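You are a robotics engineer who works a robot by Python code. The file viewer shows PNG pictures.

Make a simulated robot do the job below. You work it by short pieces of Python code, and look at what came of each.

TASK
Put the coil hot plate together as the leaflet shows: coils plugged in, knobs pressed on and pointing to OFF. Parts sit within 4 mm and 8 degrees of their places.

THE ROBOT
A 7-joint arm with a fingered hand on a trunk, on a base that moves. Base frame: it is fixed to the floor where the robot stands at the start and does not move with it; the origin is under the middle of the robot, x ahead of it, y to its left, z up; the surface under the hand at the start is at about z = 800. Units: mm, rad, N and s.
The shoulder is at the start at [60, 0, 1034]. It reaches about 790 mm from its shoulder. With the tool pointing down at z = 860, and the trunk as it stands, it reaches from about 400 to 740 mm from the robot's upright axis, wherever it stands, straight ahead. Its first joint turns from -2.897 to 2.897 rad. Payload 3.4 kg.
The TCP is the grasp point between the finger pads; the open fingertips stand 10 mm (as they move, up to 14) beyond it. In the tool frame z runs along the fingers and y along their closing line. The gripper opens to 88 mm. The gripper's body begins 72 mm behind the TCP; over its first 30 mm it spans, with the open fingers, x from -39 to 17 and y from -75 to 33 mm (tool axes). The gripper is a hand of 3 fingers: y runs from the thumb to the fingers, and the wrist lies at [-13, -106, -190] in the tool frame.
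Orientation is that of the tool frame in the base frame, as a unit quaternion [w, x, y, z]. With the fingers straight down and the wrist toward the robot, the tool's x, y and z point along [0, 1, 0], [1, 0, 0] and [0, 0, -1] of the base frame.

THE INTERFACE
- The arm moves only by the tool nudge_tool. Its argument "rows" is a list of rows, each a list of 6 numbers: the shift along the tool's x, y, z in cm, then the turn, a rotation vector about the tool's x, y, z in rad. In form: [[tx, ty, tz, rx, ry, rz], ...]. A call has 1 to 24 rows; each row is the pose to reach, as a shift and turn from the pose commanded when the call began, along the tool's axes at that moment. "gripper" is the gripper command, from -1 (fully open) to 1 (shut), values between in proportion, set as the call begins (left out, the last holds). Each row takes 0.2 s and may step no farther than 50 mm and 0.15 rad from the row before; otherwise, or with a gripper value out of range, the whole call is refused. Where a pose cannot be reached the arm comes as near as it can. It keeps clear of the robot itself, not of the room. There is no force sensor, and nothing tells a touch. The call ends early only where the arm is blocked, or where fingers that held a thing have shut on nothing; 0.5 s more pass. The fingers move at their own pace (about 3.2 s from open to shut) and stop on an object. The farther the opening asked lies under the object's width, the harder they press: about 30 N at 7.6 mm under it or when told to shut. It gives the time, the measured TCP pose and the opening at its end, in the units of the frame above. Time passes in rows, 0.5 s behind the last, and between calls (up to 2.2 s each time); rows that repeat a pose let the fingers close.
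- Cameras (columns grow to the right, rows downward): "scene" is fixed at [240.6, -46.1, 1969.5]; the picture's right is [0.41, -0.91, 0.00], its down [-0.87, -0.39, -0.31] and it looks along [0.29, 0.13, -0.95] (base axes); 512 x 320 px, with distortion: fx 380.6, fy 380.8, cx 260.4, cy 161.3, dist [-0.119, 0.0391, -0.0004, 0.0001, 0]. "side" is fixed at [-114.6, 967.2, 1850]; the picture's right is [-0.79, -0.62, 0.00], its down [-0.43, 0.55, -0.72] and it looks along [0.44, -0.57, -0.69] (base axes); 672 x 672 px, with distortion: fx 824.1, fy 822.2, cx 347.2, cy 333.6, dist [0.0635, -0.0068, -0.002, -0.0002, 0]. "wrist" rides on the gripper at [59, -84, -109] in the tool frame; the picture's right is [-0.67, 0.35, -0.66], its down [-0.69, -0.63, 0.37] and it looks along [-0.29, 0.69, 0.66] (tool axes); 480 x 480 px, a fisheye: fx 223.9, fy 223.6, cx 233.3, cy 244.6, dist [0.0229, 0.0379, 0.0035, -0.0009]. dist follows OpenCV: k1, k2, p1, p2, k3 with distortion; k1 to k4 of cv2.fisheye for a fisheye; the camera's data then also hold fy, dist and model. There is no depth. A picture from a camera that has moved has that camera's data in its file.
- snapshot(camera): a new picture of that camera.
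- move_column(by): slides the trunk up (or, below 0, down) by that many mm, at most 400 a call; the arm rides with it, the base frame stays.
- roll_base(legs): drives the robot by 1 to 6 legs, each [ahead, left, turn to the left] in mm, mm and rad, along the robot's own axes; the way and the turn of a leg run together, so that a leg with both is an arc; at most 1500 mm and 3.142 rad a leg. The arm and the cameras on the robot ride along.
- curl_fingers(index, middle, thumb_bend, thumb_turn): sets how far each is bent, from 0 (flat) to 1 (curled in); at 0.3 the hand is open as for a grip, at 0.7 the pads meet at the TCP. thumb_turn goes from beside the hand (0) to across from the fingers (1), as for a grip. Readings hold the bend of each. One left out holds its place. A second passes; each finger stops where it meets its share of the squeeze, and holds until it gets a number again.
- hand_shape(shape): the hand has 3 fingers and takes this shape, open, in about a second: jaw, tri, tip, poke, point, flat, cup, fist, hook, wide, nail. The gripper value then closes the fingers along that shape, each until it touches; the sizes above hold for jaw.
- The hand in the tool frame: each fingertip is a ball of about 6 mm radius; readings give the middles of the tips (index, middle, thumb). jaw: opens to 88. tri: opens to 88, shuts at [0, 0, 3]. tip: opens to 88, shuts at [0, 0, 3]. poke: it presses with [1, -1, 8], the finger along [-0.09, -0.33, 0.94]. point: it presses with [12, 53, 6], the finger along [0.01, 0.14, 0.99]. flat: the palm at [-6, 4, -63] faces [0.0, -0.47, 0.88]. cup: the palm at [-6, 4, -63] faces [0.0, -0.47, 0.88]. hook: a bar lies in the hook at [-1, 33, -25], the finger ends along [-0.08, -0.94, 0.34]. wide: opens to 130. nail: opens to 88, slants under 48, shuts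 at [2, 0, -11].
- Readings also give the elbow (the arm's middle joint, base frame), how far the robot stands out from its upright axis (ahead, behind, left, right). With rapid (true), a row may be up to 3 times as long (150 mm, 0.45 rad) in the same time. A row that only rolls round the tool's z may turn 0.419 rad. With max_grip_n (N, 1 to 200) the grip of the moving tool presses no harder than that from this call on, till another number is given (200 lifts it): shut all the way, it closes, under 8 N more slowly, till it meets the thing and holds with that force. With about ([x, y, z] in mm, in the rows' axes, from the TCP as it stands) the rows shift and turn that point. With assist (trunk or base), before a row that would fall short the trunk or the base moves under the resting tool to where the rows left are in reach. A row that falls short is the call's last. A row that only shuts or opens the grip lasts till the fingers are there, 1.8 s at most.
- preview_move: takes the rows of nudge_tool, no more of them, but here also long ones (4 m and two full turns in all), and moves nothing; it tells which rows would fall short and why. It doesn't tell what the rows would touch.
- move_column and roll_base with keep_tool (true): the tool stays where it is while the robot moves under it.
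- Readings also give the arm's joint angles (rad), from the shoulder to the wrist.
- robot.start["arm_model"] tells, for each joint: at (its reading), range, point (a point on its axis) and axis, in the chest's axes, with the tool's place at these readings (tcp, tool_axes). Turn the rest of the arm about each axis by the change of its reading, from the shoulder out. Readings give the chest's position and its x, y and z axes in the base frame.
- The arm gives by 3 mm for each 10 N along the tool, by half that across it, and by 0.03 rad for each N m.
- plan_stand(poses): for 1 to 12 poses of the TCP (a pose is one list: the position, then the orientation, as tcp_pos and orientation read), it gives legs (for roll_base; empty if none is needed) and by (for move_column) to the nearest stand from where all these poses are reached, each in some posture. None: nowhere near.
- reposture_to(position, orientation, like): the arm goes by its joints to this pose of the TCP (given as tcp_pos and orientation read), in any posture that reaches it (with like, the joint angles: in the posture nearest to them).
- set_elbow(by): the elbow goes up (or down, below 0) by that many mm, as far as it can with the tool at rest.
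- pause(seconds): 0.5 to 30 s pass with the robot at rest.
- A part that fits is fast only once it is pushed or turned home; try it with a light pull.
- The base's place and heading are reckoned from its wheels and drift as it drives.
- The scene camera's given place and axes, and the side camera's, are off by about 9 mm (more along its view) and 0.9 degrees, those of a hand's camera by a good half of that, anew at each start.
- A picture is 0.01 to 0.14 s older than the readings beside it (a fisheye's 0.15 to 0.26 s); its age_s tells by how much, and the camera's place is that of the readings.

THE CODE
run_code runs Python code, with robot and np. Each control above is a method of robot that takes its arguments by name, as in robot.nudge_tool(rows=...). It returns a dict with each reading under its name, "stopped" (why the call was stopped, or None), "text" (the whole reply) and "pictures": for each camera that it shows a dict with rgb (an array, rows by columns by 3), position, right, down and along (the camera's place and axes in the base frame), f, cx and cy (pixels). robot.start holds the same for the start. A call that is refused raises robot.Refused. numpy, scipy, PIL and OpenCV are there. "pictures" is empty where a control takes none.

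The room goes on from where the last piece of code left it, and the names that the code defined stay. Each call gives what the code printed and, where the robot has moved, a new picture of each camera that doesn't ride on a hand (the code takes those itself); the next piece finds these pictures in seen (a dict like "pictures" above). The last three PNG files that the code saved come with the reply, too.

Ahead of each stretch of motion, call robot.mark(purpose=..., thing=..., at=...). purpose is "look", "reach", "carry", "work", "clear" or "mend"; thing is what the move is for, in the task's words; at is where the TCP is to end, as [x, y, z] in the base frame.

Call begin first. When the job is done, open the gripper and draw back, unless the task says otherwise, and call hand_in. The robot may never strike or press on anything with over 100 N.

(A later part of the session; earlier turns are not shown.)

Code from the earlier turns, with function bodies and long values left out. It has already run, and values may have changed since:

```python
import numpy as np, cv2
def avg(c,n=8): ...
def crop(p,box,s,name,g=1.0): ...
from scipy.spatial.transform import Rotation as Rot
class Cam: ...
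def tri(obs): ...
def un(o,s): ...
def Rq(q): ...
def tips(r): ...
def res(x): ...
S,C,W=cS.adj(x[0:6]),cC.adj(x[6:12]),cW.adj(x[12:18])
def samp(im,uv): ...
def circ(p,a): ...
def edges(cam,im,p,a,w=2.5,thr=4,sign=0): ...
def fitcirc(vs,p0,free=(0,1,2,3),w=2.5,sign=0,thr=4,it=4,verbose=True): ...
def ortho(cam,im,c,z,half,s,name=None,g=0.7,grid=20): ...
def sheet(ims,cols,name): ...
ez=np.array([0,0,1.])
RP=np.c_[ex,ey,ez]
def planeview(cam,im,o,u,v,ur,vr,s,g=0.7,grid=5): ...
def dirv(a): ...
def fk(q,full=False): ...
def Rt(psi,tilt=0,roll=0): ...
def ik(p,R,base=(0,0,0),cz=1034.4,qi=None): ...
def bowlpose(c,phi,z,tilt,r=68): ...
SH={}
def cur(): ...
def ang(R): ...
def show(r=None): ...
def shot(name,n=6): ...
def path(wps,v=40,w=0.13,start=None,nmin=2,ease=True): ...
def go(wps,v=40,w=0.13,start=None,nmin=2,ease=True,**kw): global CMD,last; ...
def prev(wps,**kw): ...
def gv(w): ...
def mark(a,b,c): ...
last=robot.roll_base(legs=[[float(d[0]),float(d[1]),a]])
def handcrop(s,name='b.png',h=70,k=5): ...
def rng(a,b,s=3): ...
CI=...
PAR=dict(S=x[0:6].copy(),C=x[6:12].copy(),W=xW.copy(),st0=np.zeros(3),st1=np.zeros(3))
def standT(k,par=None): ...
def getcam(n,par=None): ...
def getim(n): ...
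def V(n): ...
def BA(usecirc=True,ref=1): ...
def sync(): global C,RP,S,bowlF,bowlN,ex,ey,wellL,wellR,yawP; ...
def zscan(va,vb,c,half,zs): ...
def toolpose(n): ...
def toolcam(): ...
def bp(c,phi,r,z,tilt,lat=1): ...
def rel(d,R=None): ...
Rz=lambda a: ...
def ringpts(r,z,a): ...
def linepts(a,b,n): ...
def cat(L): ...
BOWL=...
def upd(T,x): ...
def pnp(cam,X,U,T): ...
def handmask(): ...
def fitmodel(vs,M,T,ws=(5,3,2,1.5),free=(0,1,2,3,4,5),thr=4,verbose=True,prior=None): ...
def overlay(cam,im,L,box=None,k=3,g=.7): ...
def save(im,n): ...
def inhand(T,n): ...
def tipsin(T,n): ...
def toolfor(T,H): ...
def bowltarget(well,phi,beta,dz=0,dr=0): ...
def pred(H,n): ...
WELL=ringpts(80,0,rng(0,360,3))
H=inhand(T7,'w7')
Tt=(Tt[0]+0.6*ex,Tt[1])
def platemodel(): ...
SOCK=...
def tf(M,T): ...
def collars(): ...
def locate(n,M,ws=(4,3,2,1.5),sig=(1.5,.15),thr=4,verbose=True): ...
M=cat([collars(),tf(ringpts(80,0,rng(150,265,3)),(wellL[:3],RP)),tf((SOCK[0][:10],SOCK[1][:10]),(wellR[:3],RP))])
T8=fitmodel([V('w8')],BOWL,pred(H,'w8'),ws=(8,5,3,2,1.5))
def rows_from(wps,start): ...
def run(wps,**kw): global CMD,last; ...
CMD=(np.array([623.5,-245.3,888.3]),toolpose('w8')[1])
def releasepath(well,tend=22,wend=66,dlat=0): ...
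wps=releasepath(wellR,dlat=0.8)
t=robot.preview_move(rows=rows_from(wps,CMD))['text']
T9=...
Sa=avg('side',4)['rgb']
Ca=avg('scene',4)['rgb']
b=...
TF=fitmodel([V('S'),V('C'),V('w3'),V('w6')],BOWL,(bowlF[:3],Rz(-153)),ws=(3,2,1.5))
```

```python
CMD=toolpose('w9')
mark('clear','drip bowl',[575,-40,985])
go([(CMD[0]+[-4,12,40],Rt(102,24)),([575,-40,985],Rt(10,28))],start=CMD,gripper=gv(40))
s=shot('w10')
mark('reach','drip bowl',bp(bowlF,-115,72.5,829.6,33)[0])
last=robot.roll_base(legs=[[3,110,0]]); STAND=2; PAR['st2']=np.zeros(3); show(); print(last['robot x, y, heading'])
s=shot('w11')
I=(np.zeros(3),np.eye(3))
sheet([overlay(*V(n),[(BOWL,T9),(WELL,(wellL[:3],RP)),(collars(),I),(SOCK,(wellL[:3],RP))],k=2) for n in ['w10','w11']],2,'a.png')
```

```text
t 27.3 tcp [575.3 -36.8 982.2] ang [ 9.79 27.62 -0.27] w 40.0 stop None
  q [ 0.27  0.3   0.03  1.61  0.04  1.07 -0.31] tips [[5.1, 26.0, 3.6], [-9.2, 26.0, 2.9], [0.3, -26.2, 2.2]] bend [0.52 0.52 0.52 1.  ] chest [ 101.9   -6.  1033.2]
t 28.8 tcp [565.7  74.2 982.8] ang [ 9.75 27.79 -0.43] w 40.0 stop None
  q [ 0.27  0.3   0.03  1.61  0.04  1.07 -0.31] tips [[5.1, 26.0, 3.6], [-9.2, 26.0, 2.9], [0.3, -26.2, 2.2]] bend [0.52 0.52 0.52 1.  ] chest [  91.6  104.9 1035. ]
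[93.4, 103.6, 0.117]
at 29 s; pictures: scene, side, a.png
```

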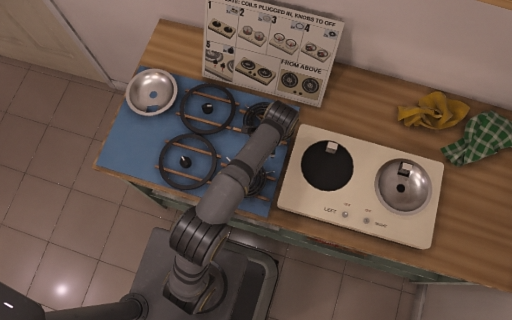

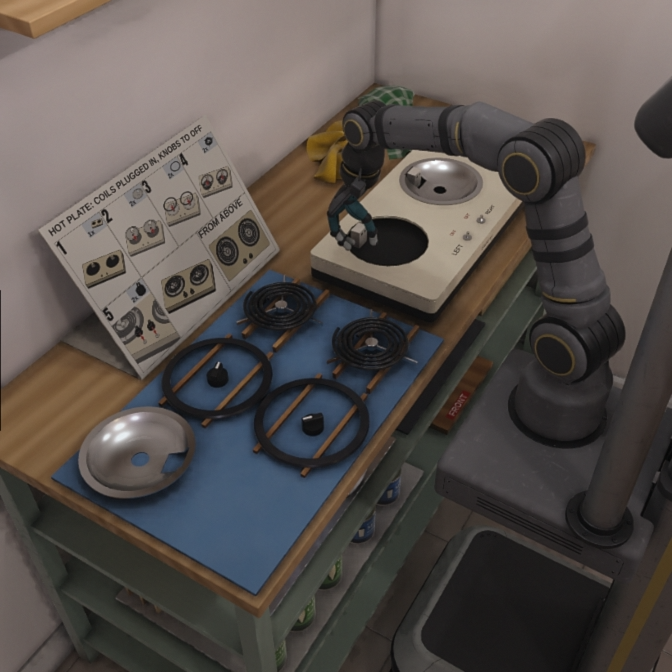

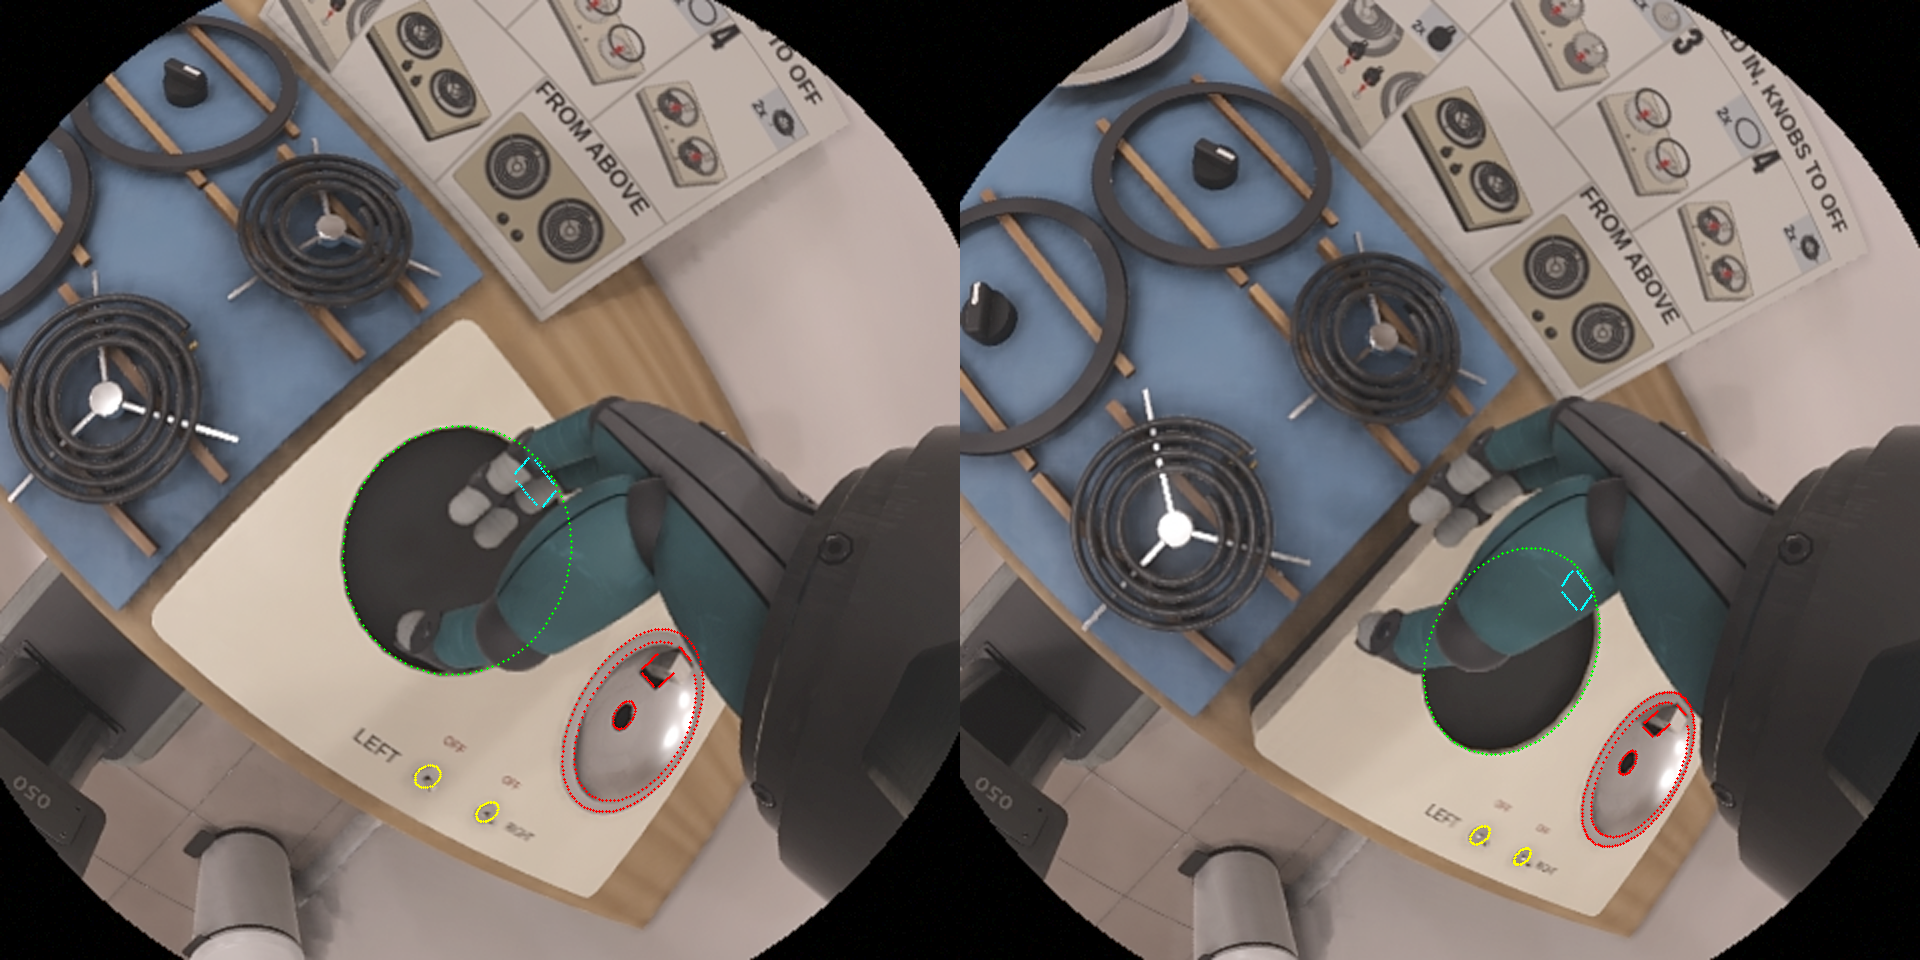

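```python
o=PAR['p_leafBL']; u=PAR['p_leafBR']-o; Wd=np.linalg.norm(u); u/=Wd; v=PAR['p_leafTR']-PAR['p_leafBR']; Hd=np.linalg.norm(v); v/=Hd
save(planeview(*V('w11'),o,u,v,(0,Wd),(0,Hd),3.6,grid=0,g=.8),'c.png')
Sa=avg('side',4)['rgb'];Ca=avg('scene',4)['rgb']
TR=fitmodel([(S,Sa),(C,Ca)],BOWL,T9,ws=(2,1.5)); print((TR[0]-wellR[:3])@RP)
CMD=toolpose('w11')
tg=bp(bowlF,-115,86,880,33)
wps=[([585,300,955],Rt(-60,31)),tg]
t=robot.preview_move(rows=rows_from(wps+[bp(bowlF,-115,72.5,829.6,33)],CMD))['text']; print(t)
go(wps,start=CMD,gripper=gv(27))
s=shot('w12'); handcrop(s,h=60,k=6)
T12=fitmodel([V('w12')],BOWL,TF,ws=(8,5,3,2,1.5)); print(T12[0]-TF[0], toolpose('w12')[0],tg[0])
save(overlay(*V('w12'),[(BOWL,T12)],(0,60,400,480),k=3),'a.png')
```

```text
0.6030200769307713
0.6035755827165282
fit [ 648.44 -315.23  871.67] ypr [ 9.44 -0.2  -0.5 ] n [271, 271] med 0.1
[ 1.61 -1.79  1.01]
every row is in reach
fingertips at the last pose, as now bent (base frame): [[600.0, 460.0, 812.0], [587.0, 466.0, 812.0], [614.0, 502.0, 842.0]]
t 32.8 tcp [596.9 468.1 878.2] ang [-115.2    32.84   -0.08] w 26.0 stop None
  q [-0.62  1.05 -0.13  0.76  0.09  1.4   2.66] tips [[4.6, 20.0, 3.1], [-8.7, 19.0, 3.0], [-0.2, -20.0, 3.5]] bend [0.57 0.58 0.58 1.  ] chest [  91.8  105.4 1035. ]
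origin [125 343] scale 6
origin [123  62] scale 9.473684210526315
fit [629.68 542.15 825.68] ypr [-165.34   10.42   -7.28] n [87] med 0.39
[ -3.5   -4.91 -10.13] [596.75 467.75 877.94] [597.59 468.8  880.  ]
at 33 s; pictures: scene, side, c.png, b.png, a.png
```

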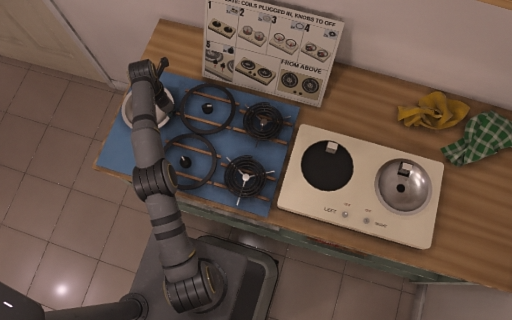

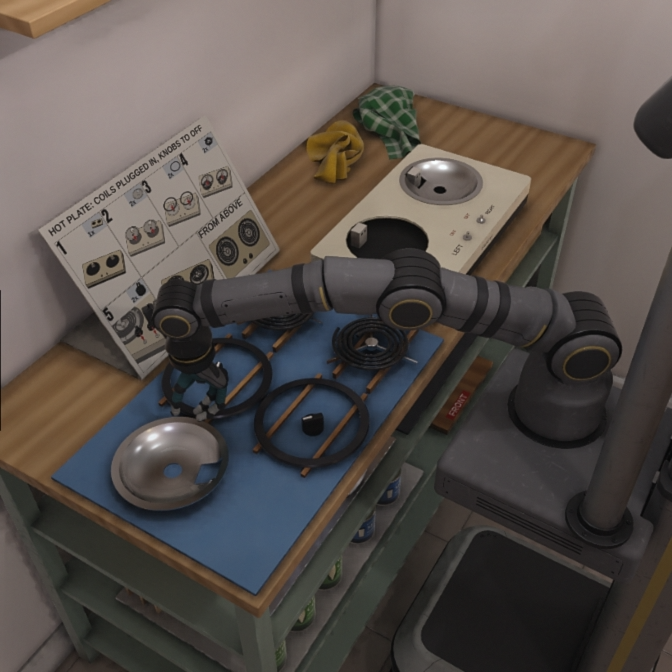

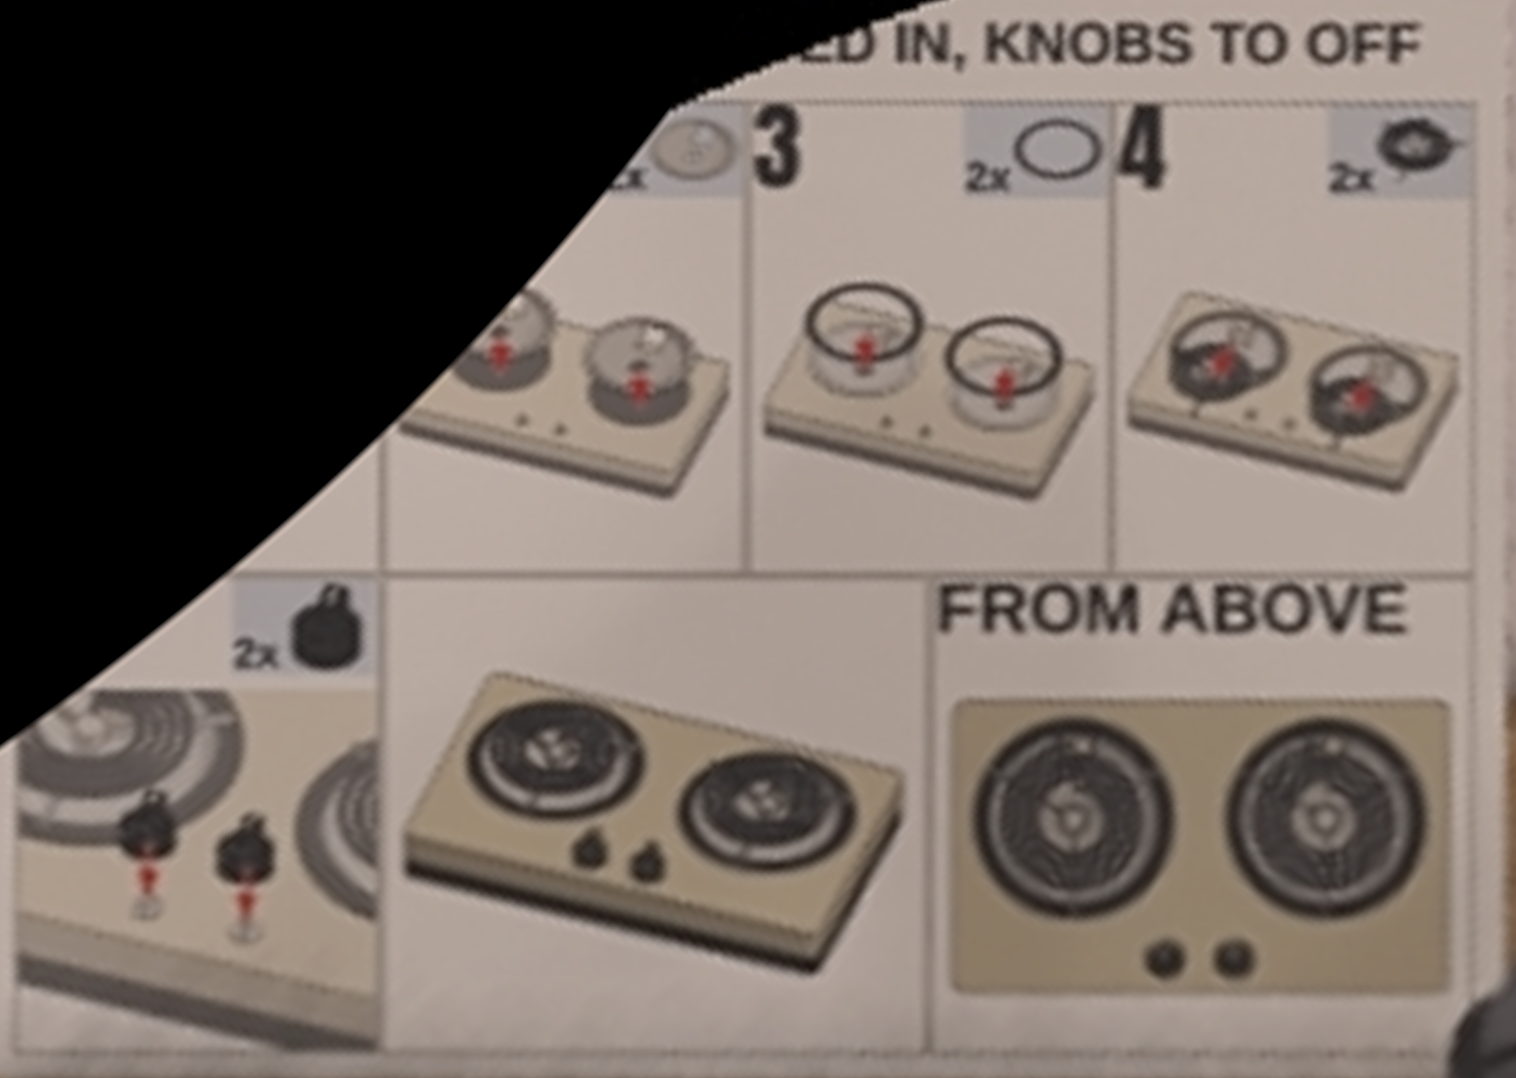

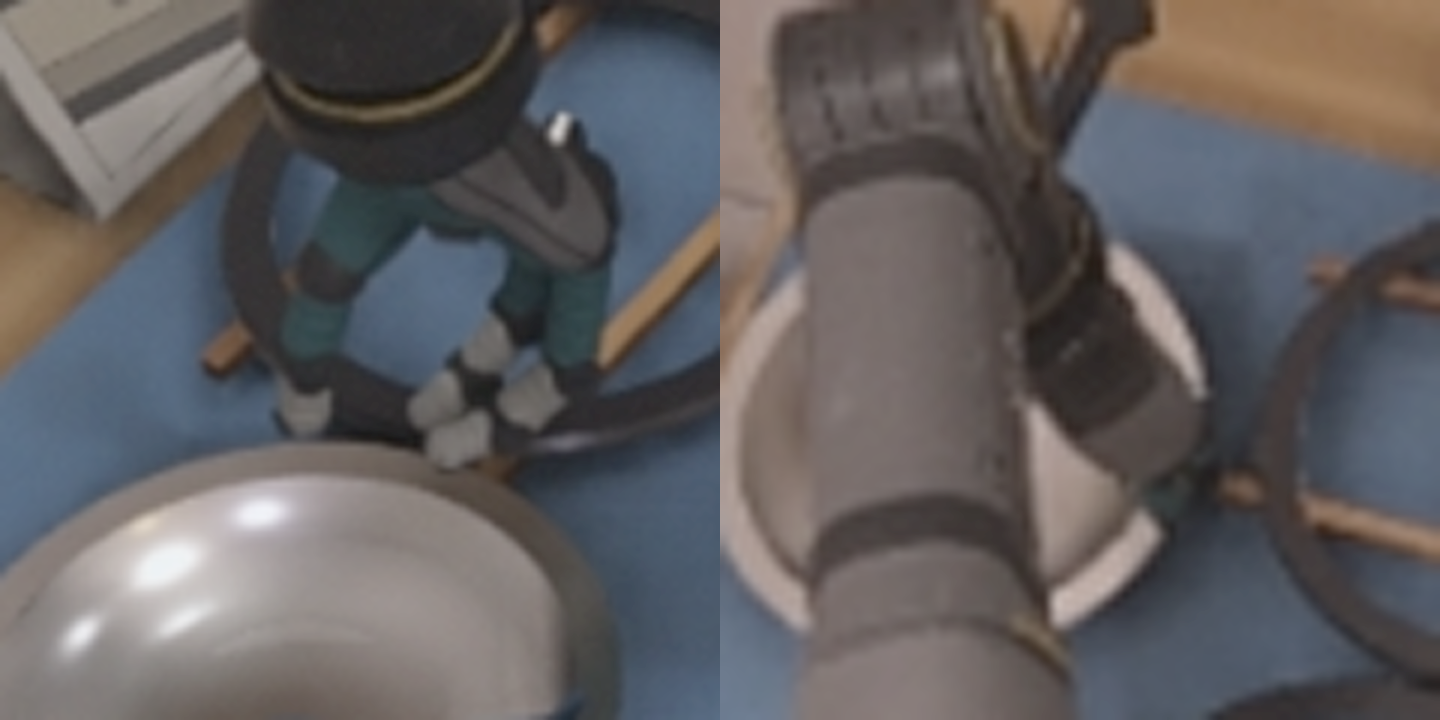

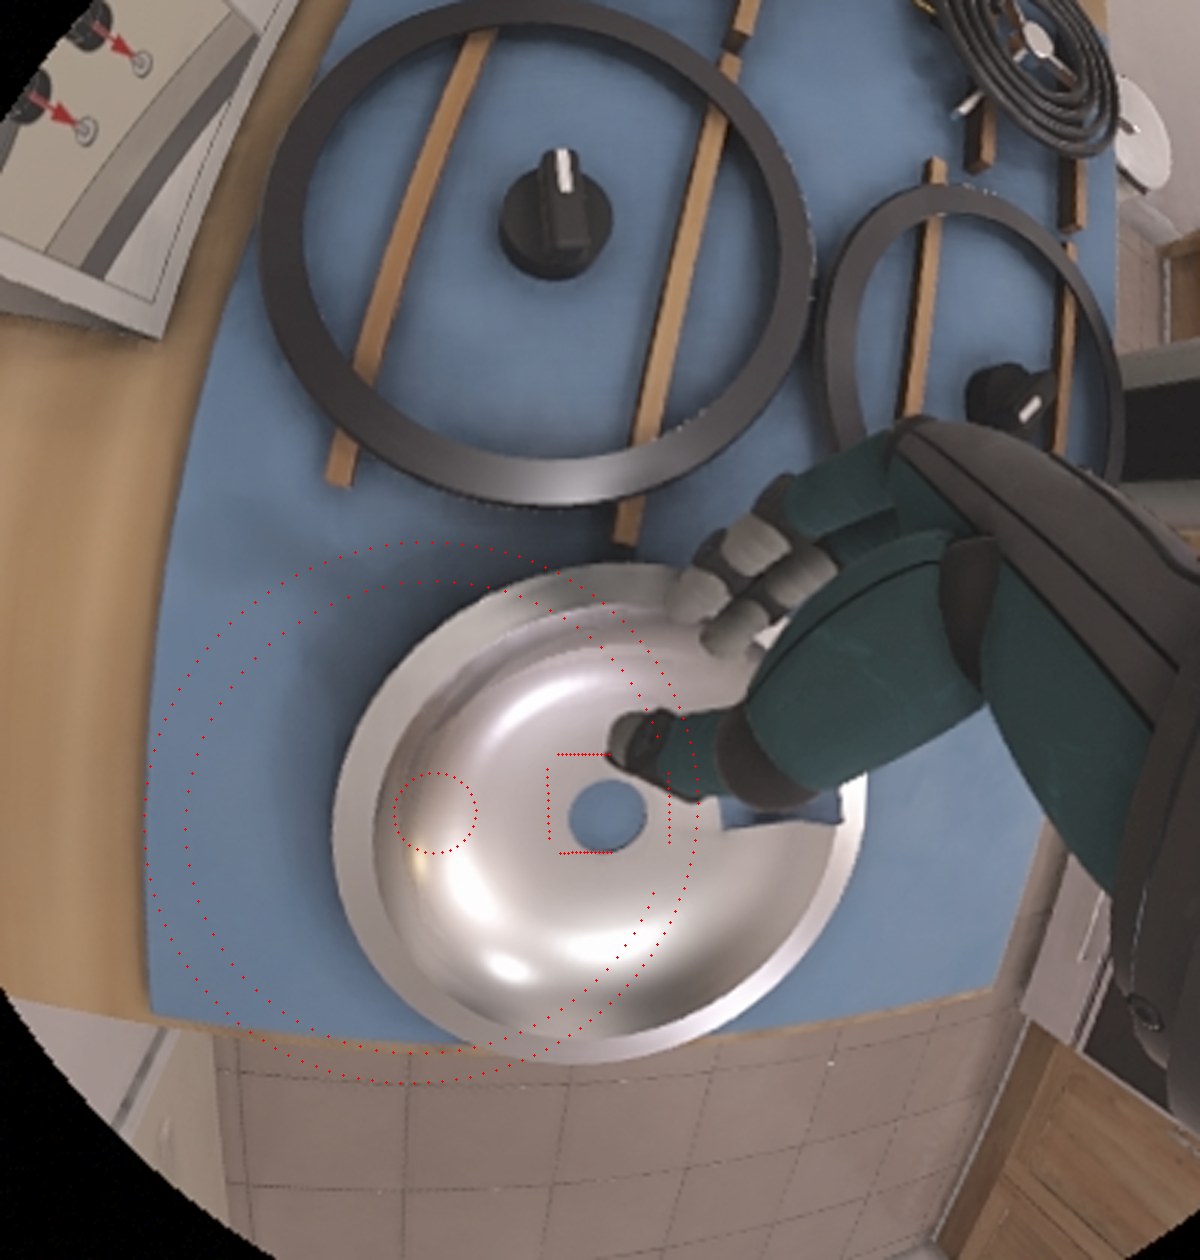

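```python
u=un((0,60),3); c=getcam('w12').onz(u(607,816),812.5)[0]; print(c)
Sa=avg('side',4)['rgb'];Ca=avg('scene',4)['rgb']
T12=fitmodel([V('w12')],BOWL,(np.array([c[0],c[1],835.8]),Rz(-153)),ws=(8,5,3,2,1.5))
T12s=fitmodel([(S,Sa)],BOWL,(np.array([c[0],c[1],835.8]),Rz(-153)),ws=(5,3,2,1.5),free=(0,1,5))
print(T12s[0]-TF[0])
d=np.abs(Sa.astype(int)-SH['w11']['S']).max(2); d2=np.abs(Ca.astype(int)-SH['w11']['C']).max(2)
sheet([np.repeat(np.clip(d*4,0,255).astype(np.uint8)[...,None],3,2),np.repeat(np.clip(d2*4,0,255).astype(np.uint8)[...,None],3,2)],2,'b.png')
sheet([overlay(*V('w12'),[(BOWL,T12)],(90,220,310,430),k=3),overlay(S,Sa,[(BOWL,T12s)],(100,400,240,520),k=5)],2,'a.png')
```

```text
[578.13 530.06 812.5 ]
0.6031077461344052
0.6043342717955359
fit [576.69 531.19 833.49] ypr [-151.77    0.02   -0.26] n [198] med 0.1
fit [577.52 530.78 835.8 ] ypr [-152.21    0.      0.  ] n [261] med 0.19
[-55.65 -16.28  -0.02]
at 33 s; pictures: b.png, a.png
```

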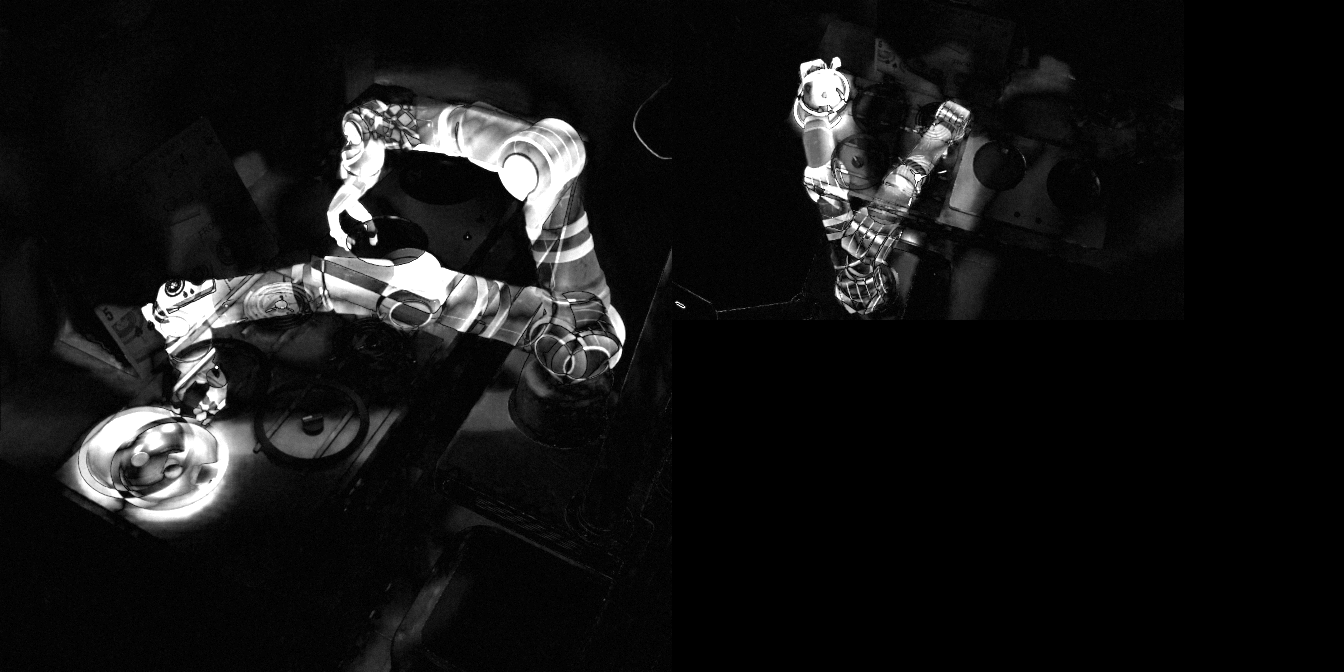

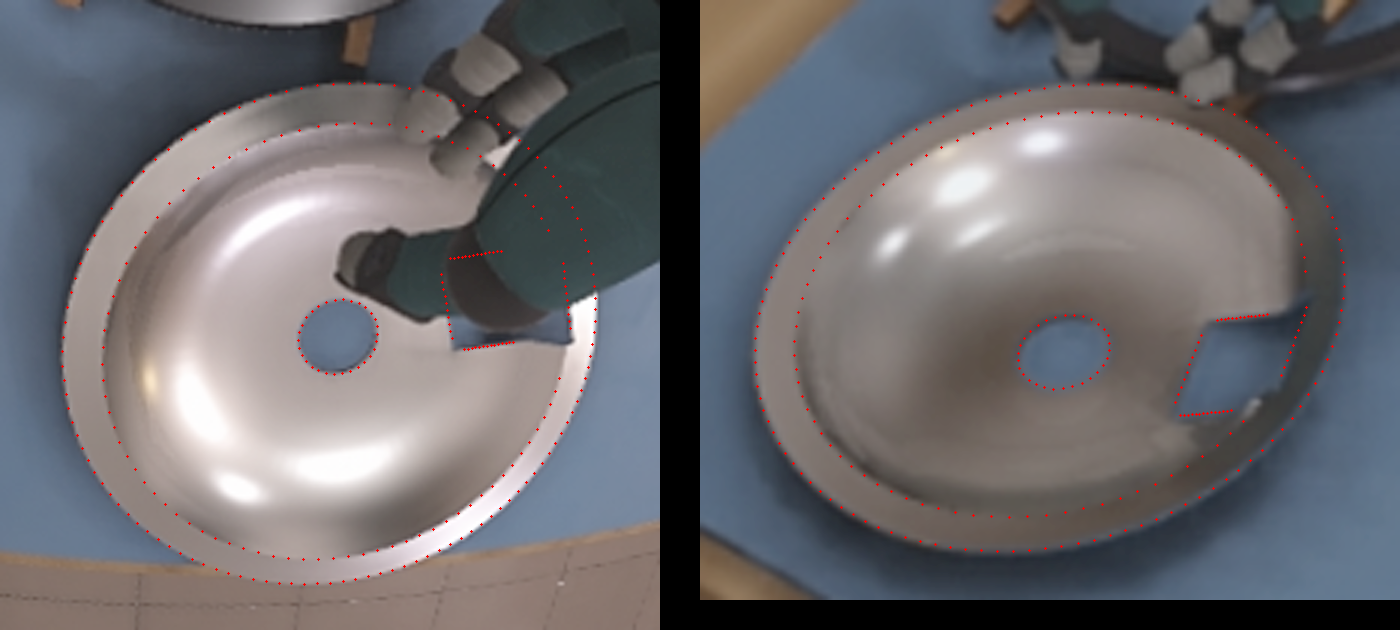

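```python
CMD=toolpose('w12'); c=T12[0]; z=c[2]
g=bp(c,-100,72.5,z-6,30)
mark('reach','drip bowl',g[0])
go([bp(c,-100,87,z+30,31),bp(c,-100,85,z+11,31),g],v=16,start=CMD)
s=shot('w13'); handcrop(s,h=60,k=6)
T13=fitmodel([V('w13')],BOWL,T12,ws=(8,5,3,2,1.5)); print(toolpose('w13')[0]-T13[0],g[0]-c,tipsin(T13,'w13'))
save(overlay(*V('w13'),[(BOWL,T13)],(0,100,360,480),k=3),'a.png')
```

```text
t 35.4 tcp [565.8 460.  829.9] ang [-100.08   30.51    0.11] w 26.0 stop None
  q [-0.65  0.98 -0.11  1.05  0.02  1.21  2.44] tips [[4.6, 20.0, 3.1], [-8.7, 19.0, 3.0], [-0.2, -20.0, 3.5]] bend [0.57 0.58 0.58 1.  ] chest [  91.7  105.4 1035. ]
origin [147 369] scale 6
origin [124  77] scale 9.473684210526315
fit [576.76 530.69 834.84] ypr [-151.83   -0.11   -0.24] n [244] med 0.12
[-10.1  -71.03  -5.36] [-11.6  -71.57  -6.  ] [[ 87.69  56.43 -17.98]
 [ 86.8   47.69 -17.44]
 [ 52.74  54.22   1.89]]
at 35 s; pictures: scene, side, b.png, a.png
```

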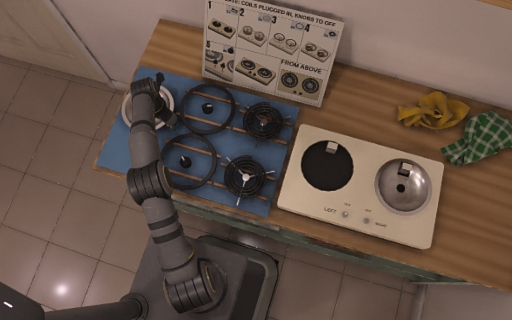

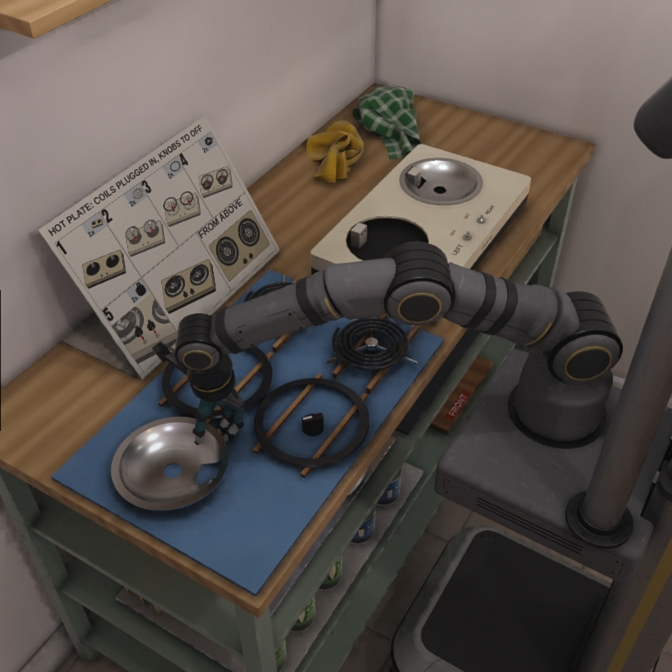

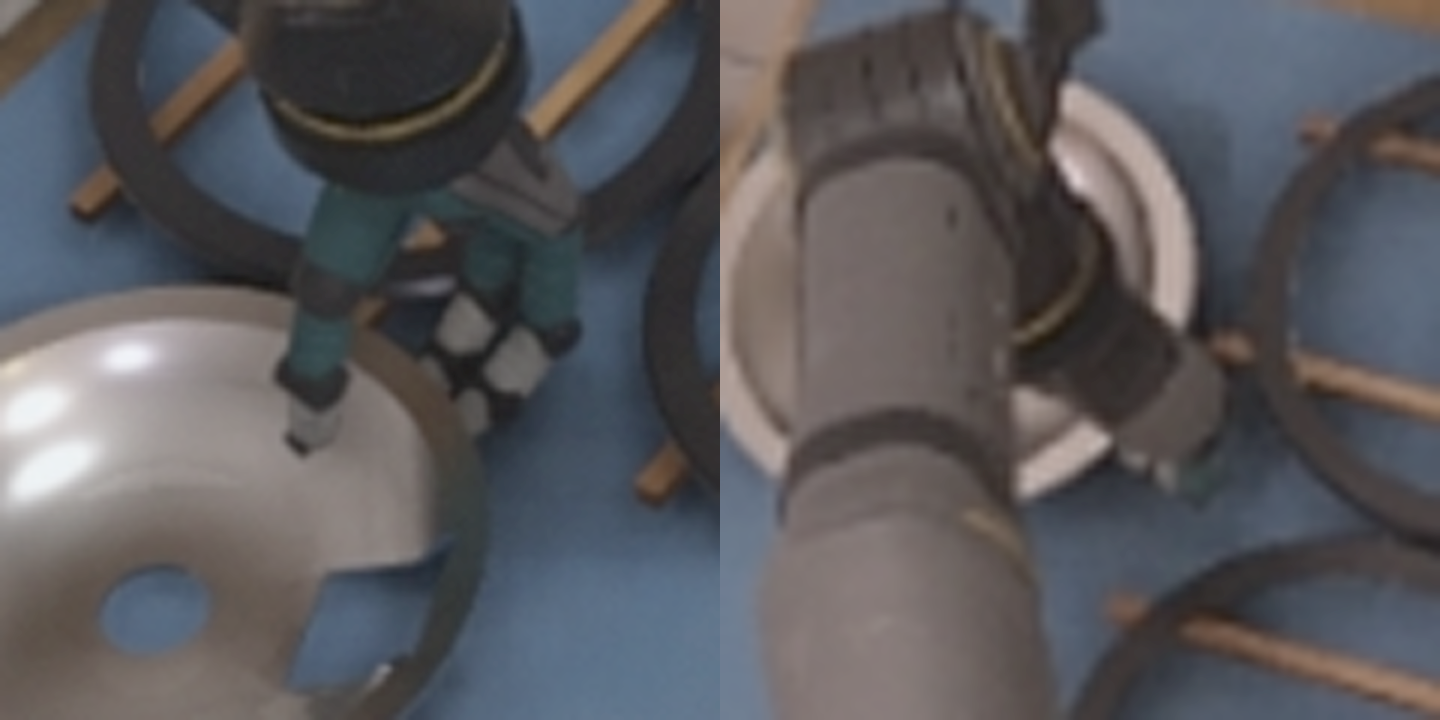

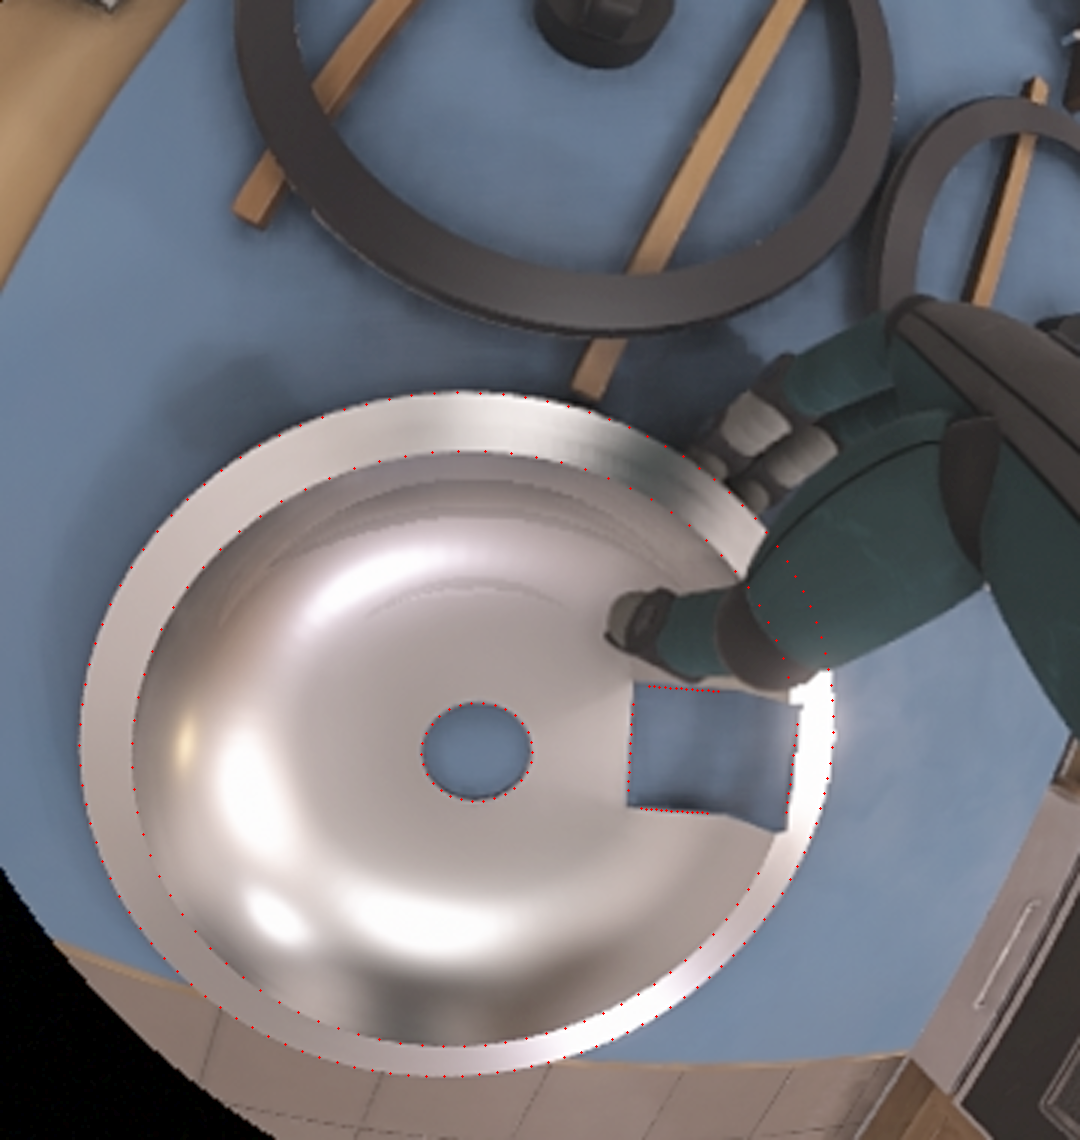

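```python
go([rel([-0.8,-0.6,-0.8])],start=CMD,nmin=6,gripper=1,max_grip_n=200)
mark('carry','drip bowl',bp(wellL,59,72,887,35)[0])
go([rel([0,0,15]),rel([-2,-8,62],Rt(-98,33))],start=CMD,v=15)
s=shot('w14'); handcrop(s,h=90,k=4)
H2=(H[0],H[1]@Rz(50))
T14=fitmodel([V('w14')],BOWL,pred(H2,'w14'),ws=(12,8,5,3,2,1.5)); print(T14[1][:,2],tipsin(T14,'w14'))
save(overlay(*V('w14'),[(BOWL,T14)],(0,100,360,480),k=3),'a.png')
```

```text
t 38.0 tcp [566.1 458.7 828.2] ang [-99.94  30.88   0.23] w 0.0 stop None
  q [-0.65  0.98 -0.11  1.05  0.02  1.2   2.44] tips [[4.8, 2.6, 3.1], [-10.6, 0.7, 1.2], [-1.3, -8.4, 1.7]] bend [0.71 0.72 0.69 1.  ] chest [  91.6  105.3 1035. ]
t 39.6 tcp [564.8 453.4 889.5] ang [-98.16  33.     0.34] w 0.0 stop None
  q [-0.63  0.82 -0.11  1.12  0.03  1.25  2.38] tips [[5.1, 1.5, 3.1], [-8.1, 2.3, 1.0], [-1.3, -8.4, 1.7]] bend [0.71 0.72 0.69 1.  ] chest [  91.8  105.4 1035. ]
origin [116 312] scale 4
origin [106  55] scale 6.7924528301886795
fit [566.94 526.78 882.14] ypr [-144.96   -2.18   14.16] n [238] med 0.1
[-0.11  0.22  0.97] [[ 75.62  57.35 -11.87]
 [ 76.49  47.48  -9.15]
 [ 68.88  53.93  -3.1 ]]
at 40 s; pictures: scene, side, b.png, a.png
```

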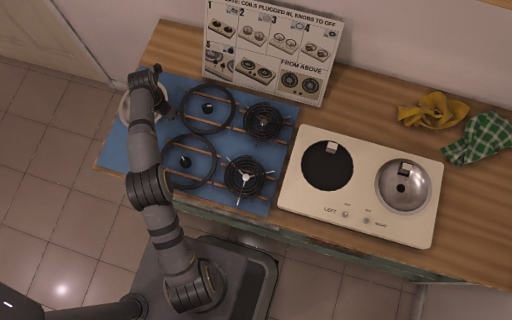

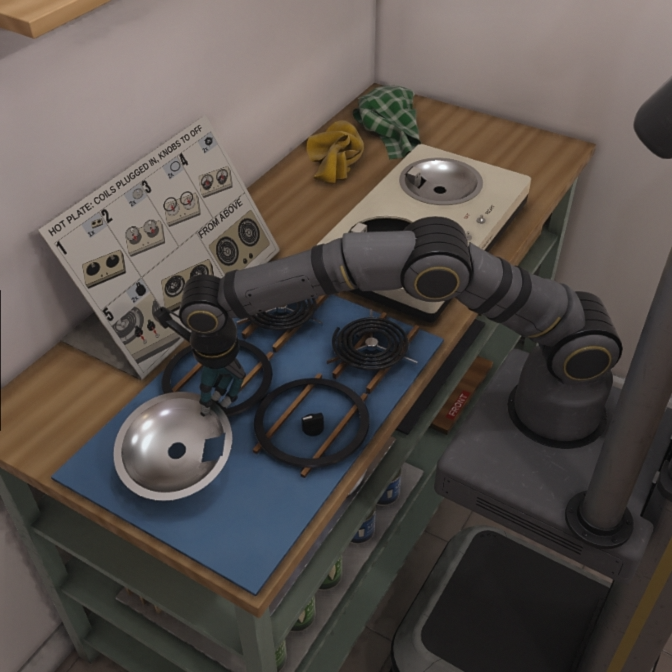

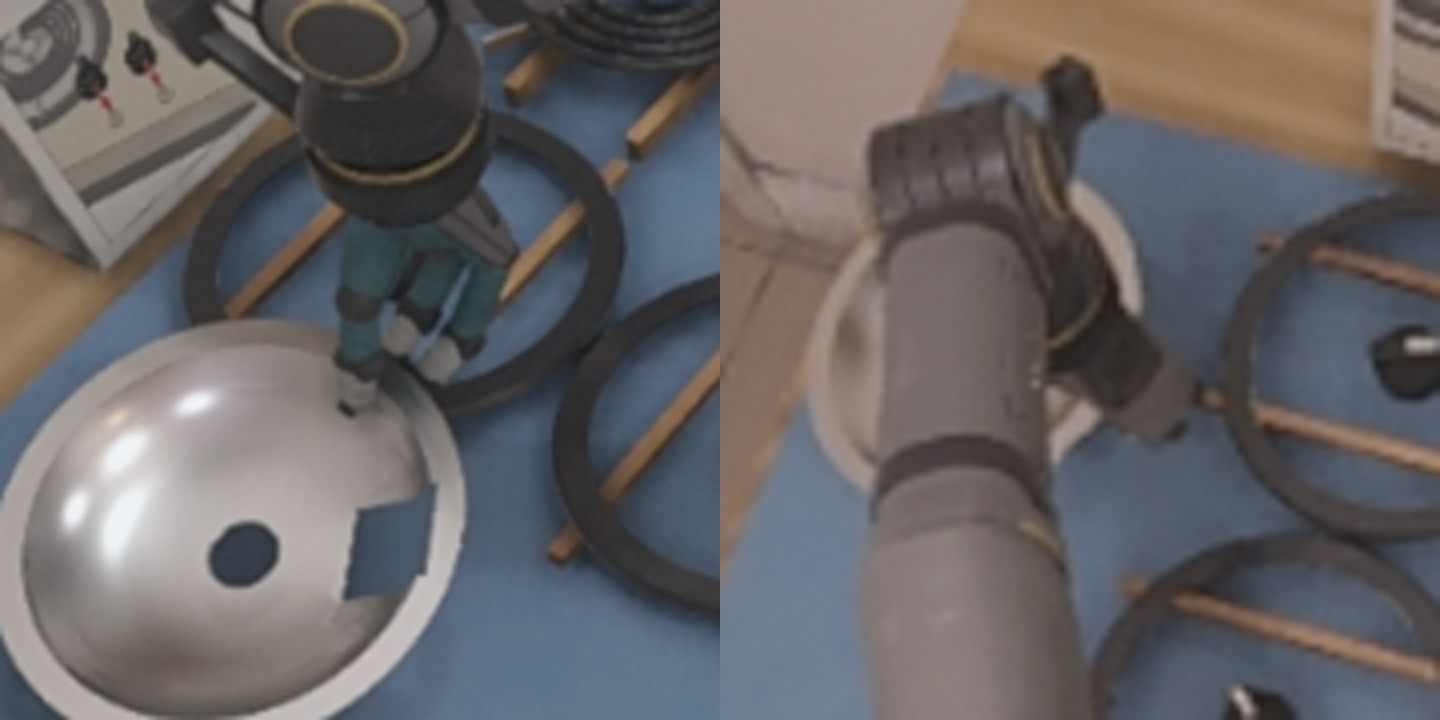

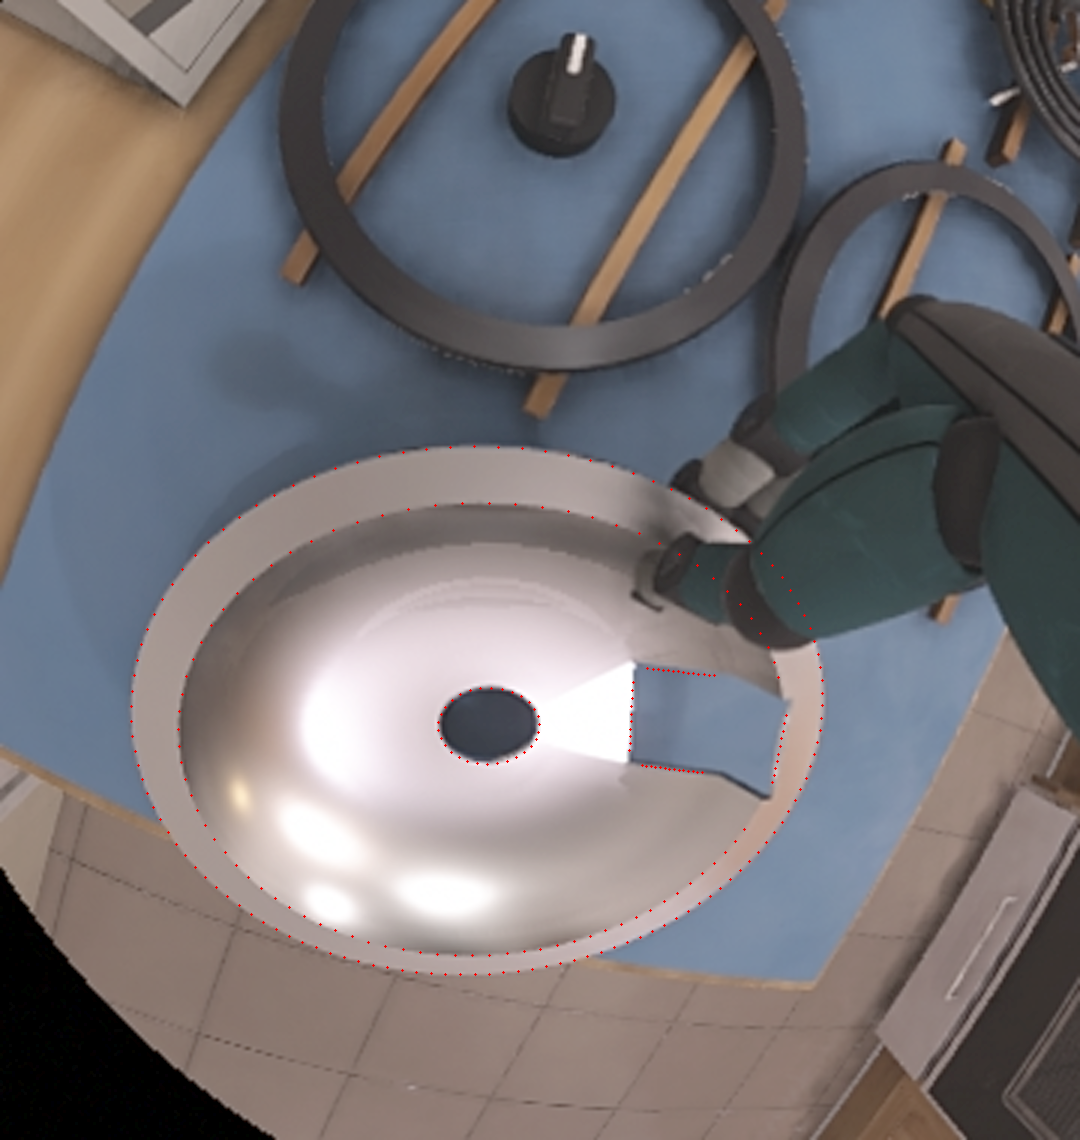

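```python
H=inhand(T14,'w14'); CMD=toolpose('w14')
tg=toolfor(bowltarget(wellL,72,9.5,42),H); print(tg[0],ang(tg[1]))
wps=[([580,385,945],Rt(-72,36)),([650,130,960],Rt(15,37)),tg]
rows=path(wps,42,.135,start=CMD); print(len(rows))
t=robot.preview_move(rows=rows_from(wps+[toolfor(bowltarget(wellL,72,9,0),H)],CMD))['text']; print(t)
if t.startswith('every'):
    go(wps,v=42,w=.135,start=CMD)
    s=shot('w15'); handcrop(s,h=90,k=4)
    T15=fitmodel([V('w15')],BOWL,pred(H,'w15'),ws=(12,8,5,3,2,1.5)); print(T15[1][:,2],tipsin(T15,'w15'))
    save(overlay(*V('w15'),[(BOWL,T15),(WELL,(wellL[:3],RP)),(SOCK,(wellL[:3],RP)),(collars(),I)],k=2),'a.png')
```

```text
[653.9  -16.4  933.22] [49.89 35.6  -6.04]
20
every row is in reach
fingertips at the last pose, as now bent (base frame): [[649.0, -13.0, 883.0], [660.0, -19.0, 885.0], [649.0, -22.0, 889.0]]
t 45.1 tcp [652.7 -17.2 929.5] ang [50.27 35.55 -5.71] w 0.0 stop None
  q [ 0.44  0.83  0.22  1.   -0.19  1.25 -1.06] tips [[5.0, 3.6, 3.3], [-9.3, 2.8, 1.2], [0.6, -6.8, 2.2]] bend [0.71 0.72 0.69 1.  ] chest [  92.   104.5 1035. ]
origin [262 125] scale 4
origin [261  84] scale 6.7924528301886795
fit [613.69 -91.8  918.92] ypr [  7.64 -11.45   7.2 ] n [161] med 0.41
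[-0.18 -0.15  0.97] [[ 83.73  56.55 -13.75]
 [ 83.39  46.75 -11.39]
 [ 77.11  54.32  -5.08]]
at 45 s; pictures: scene, side, b.png, a.png
```

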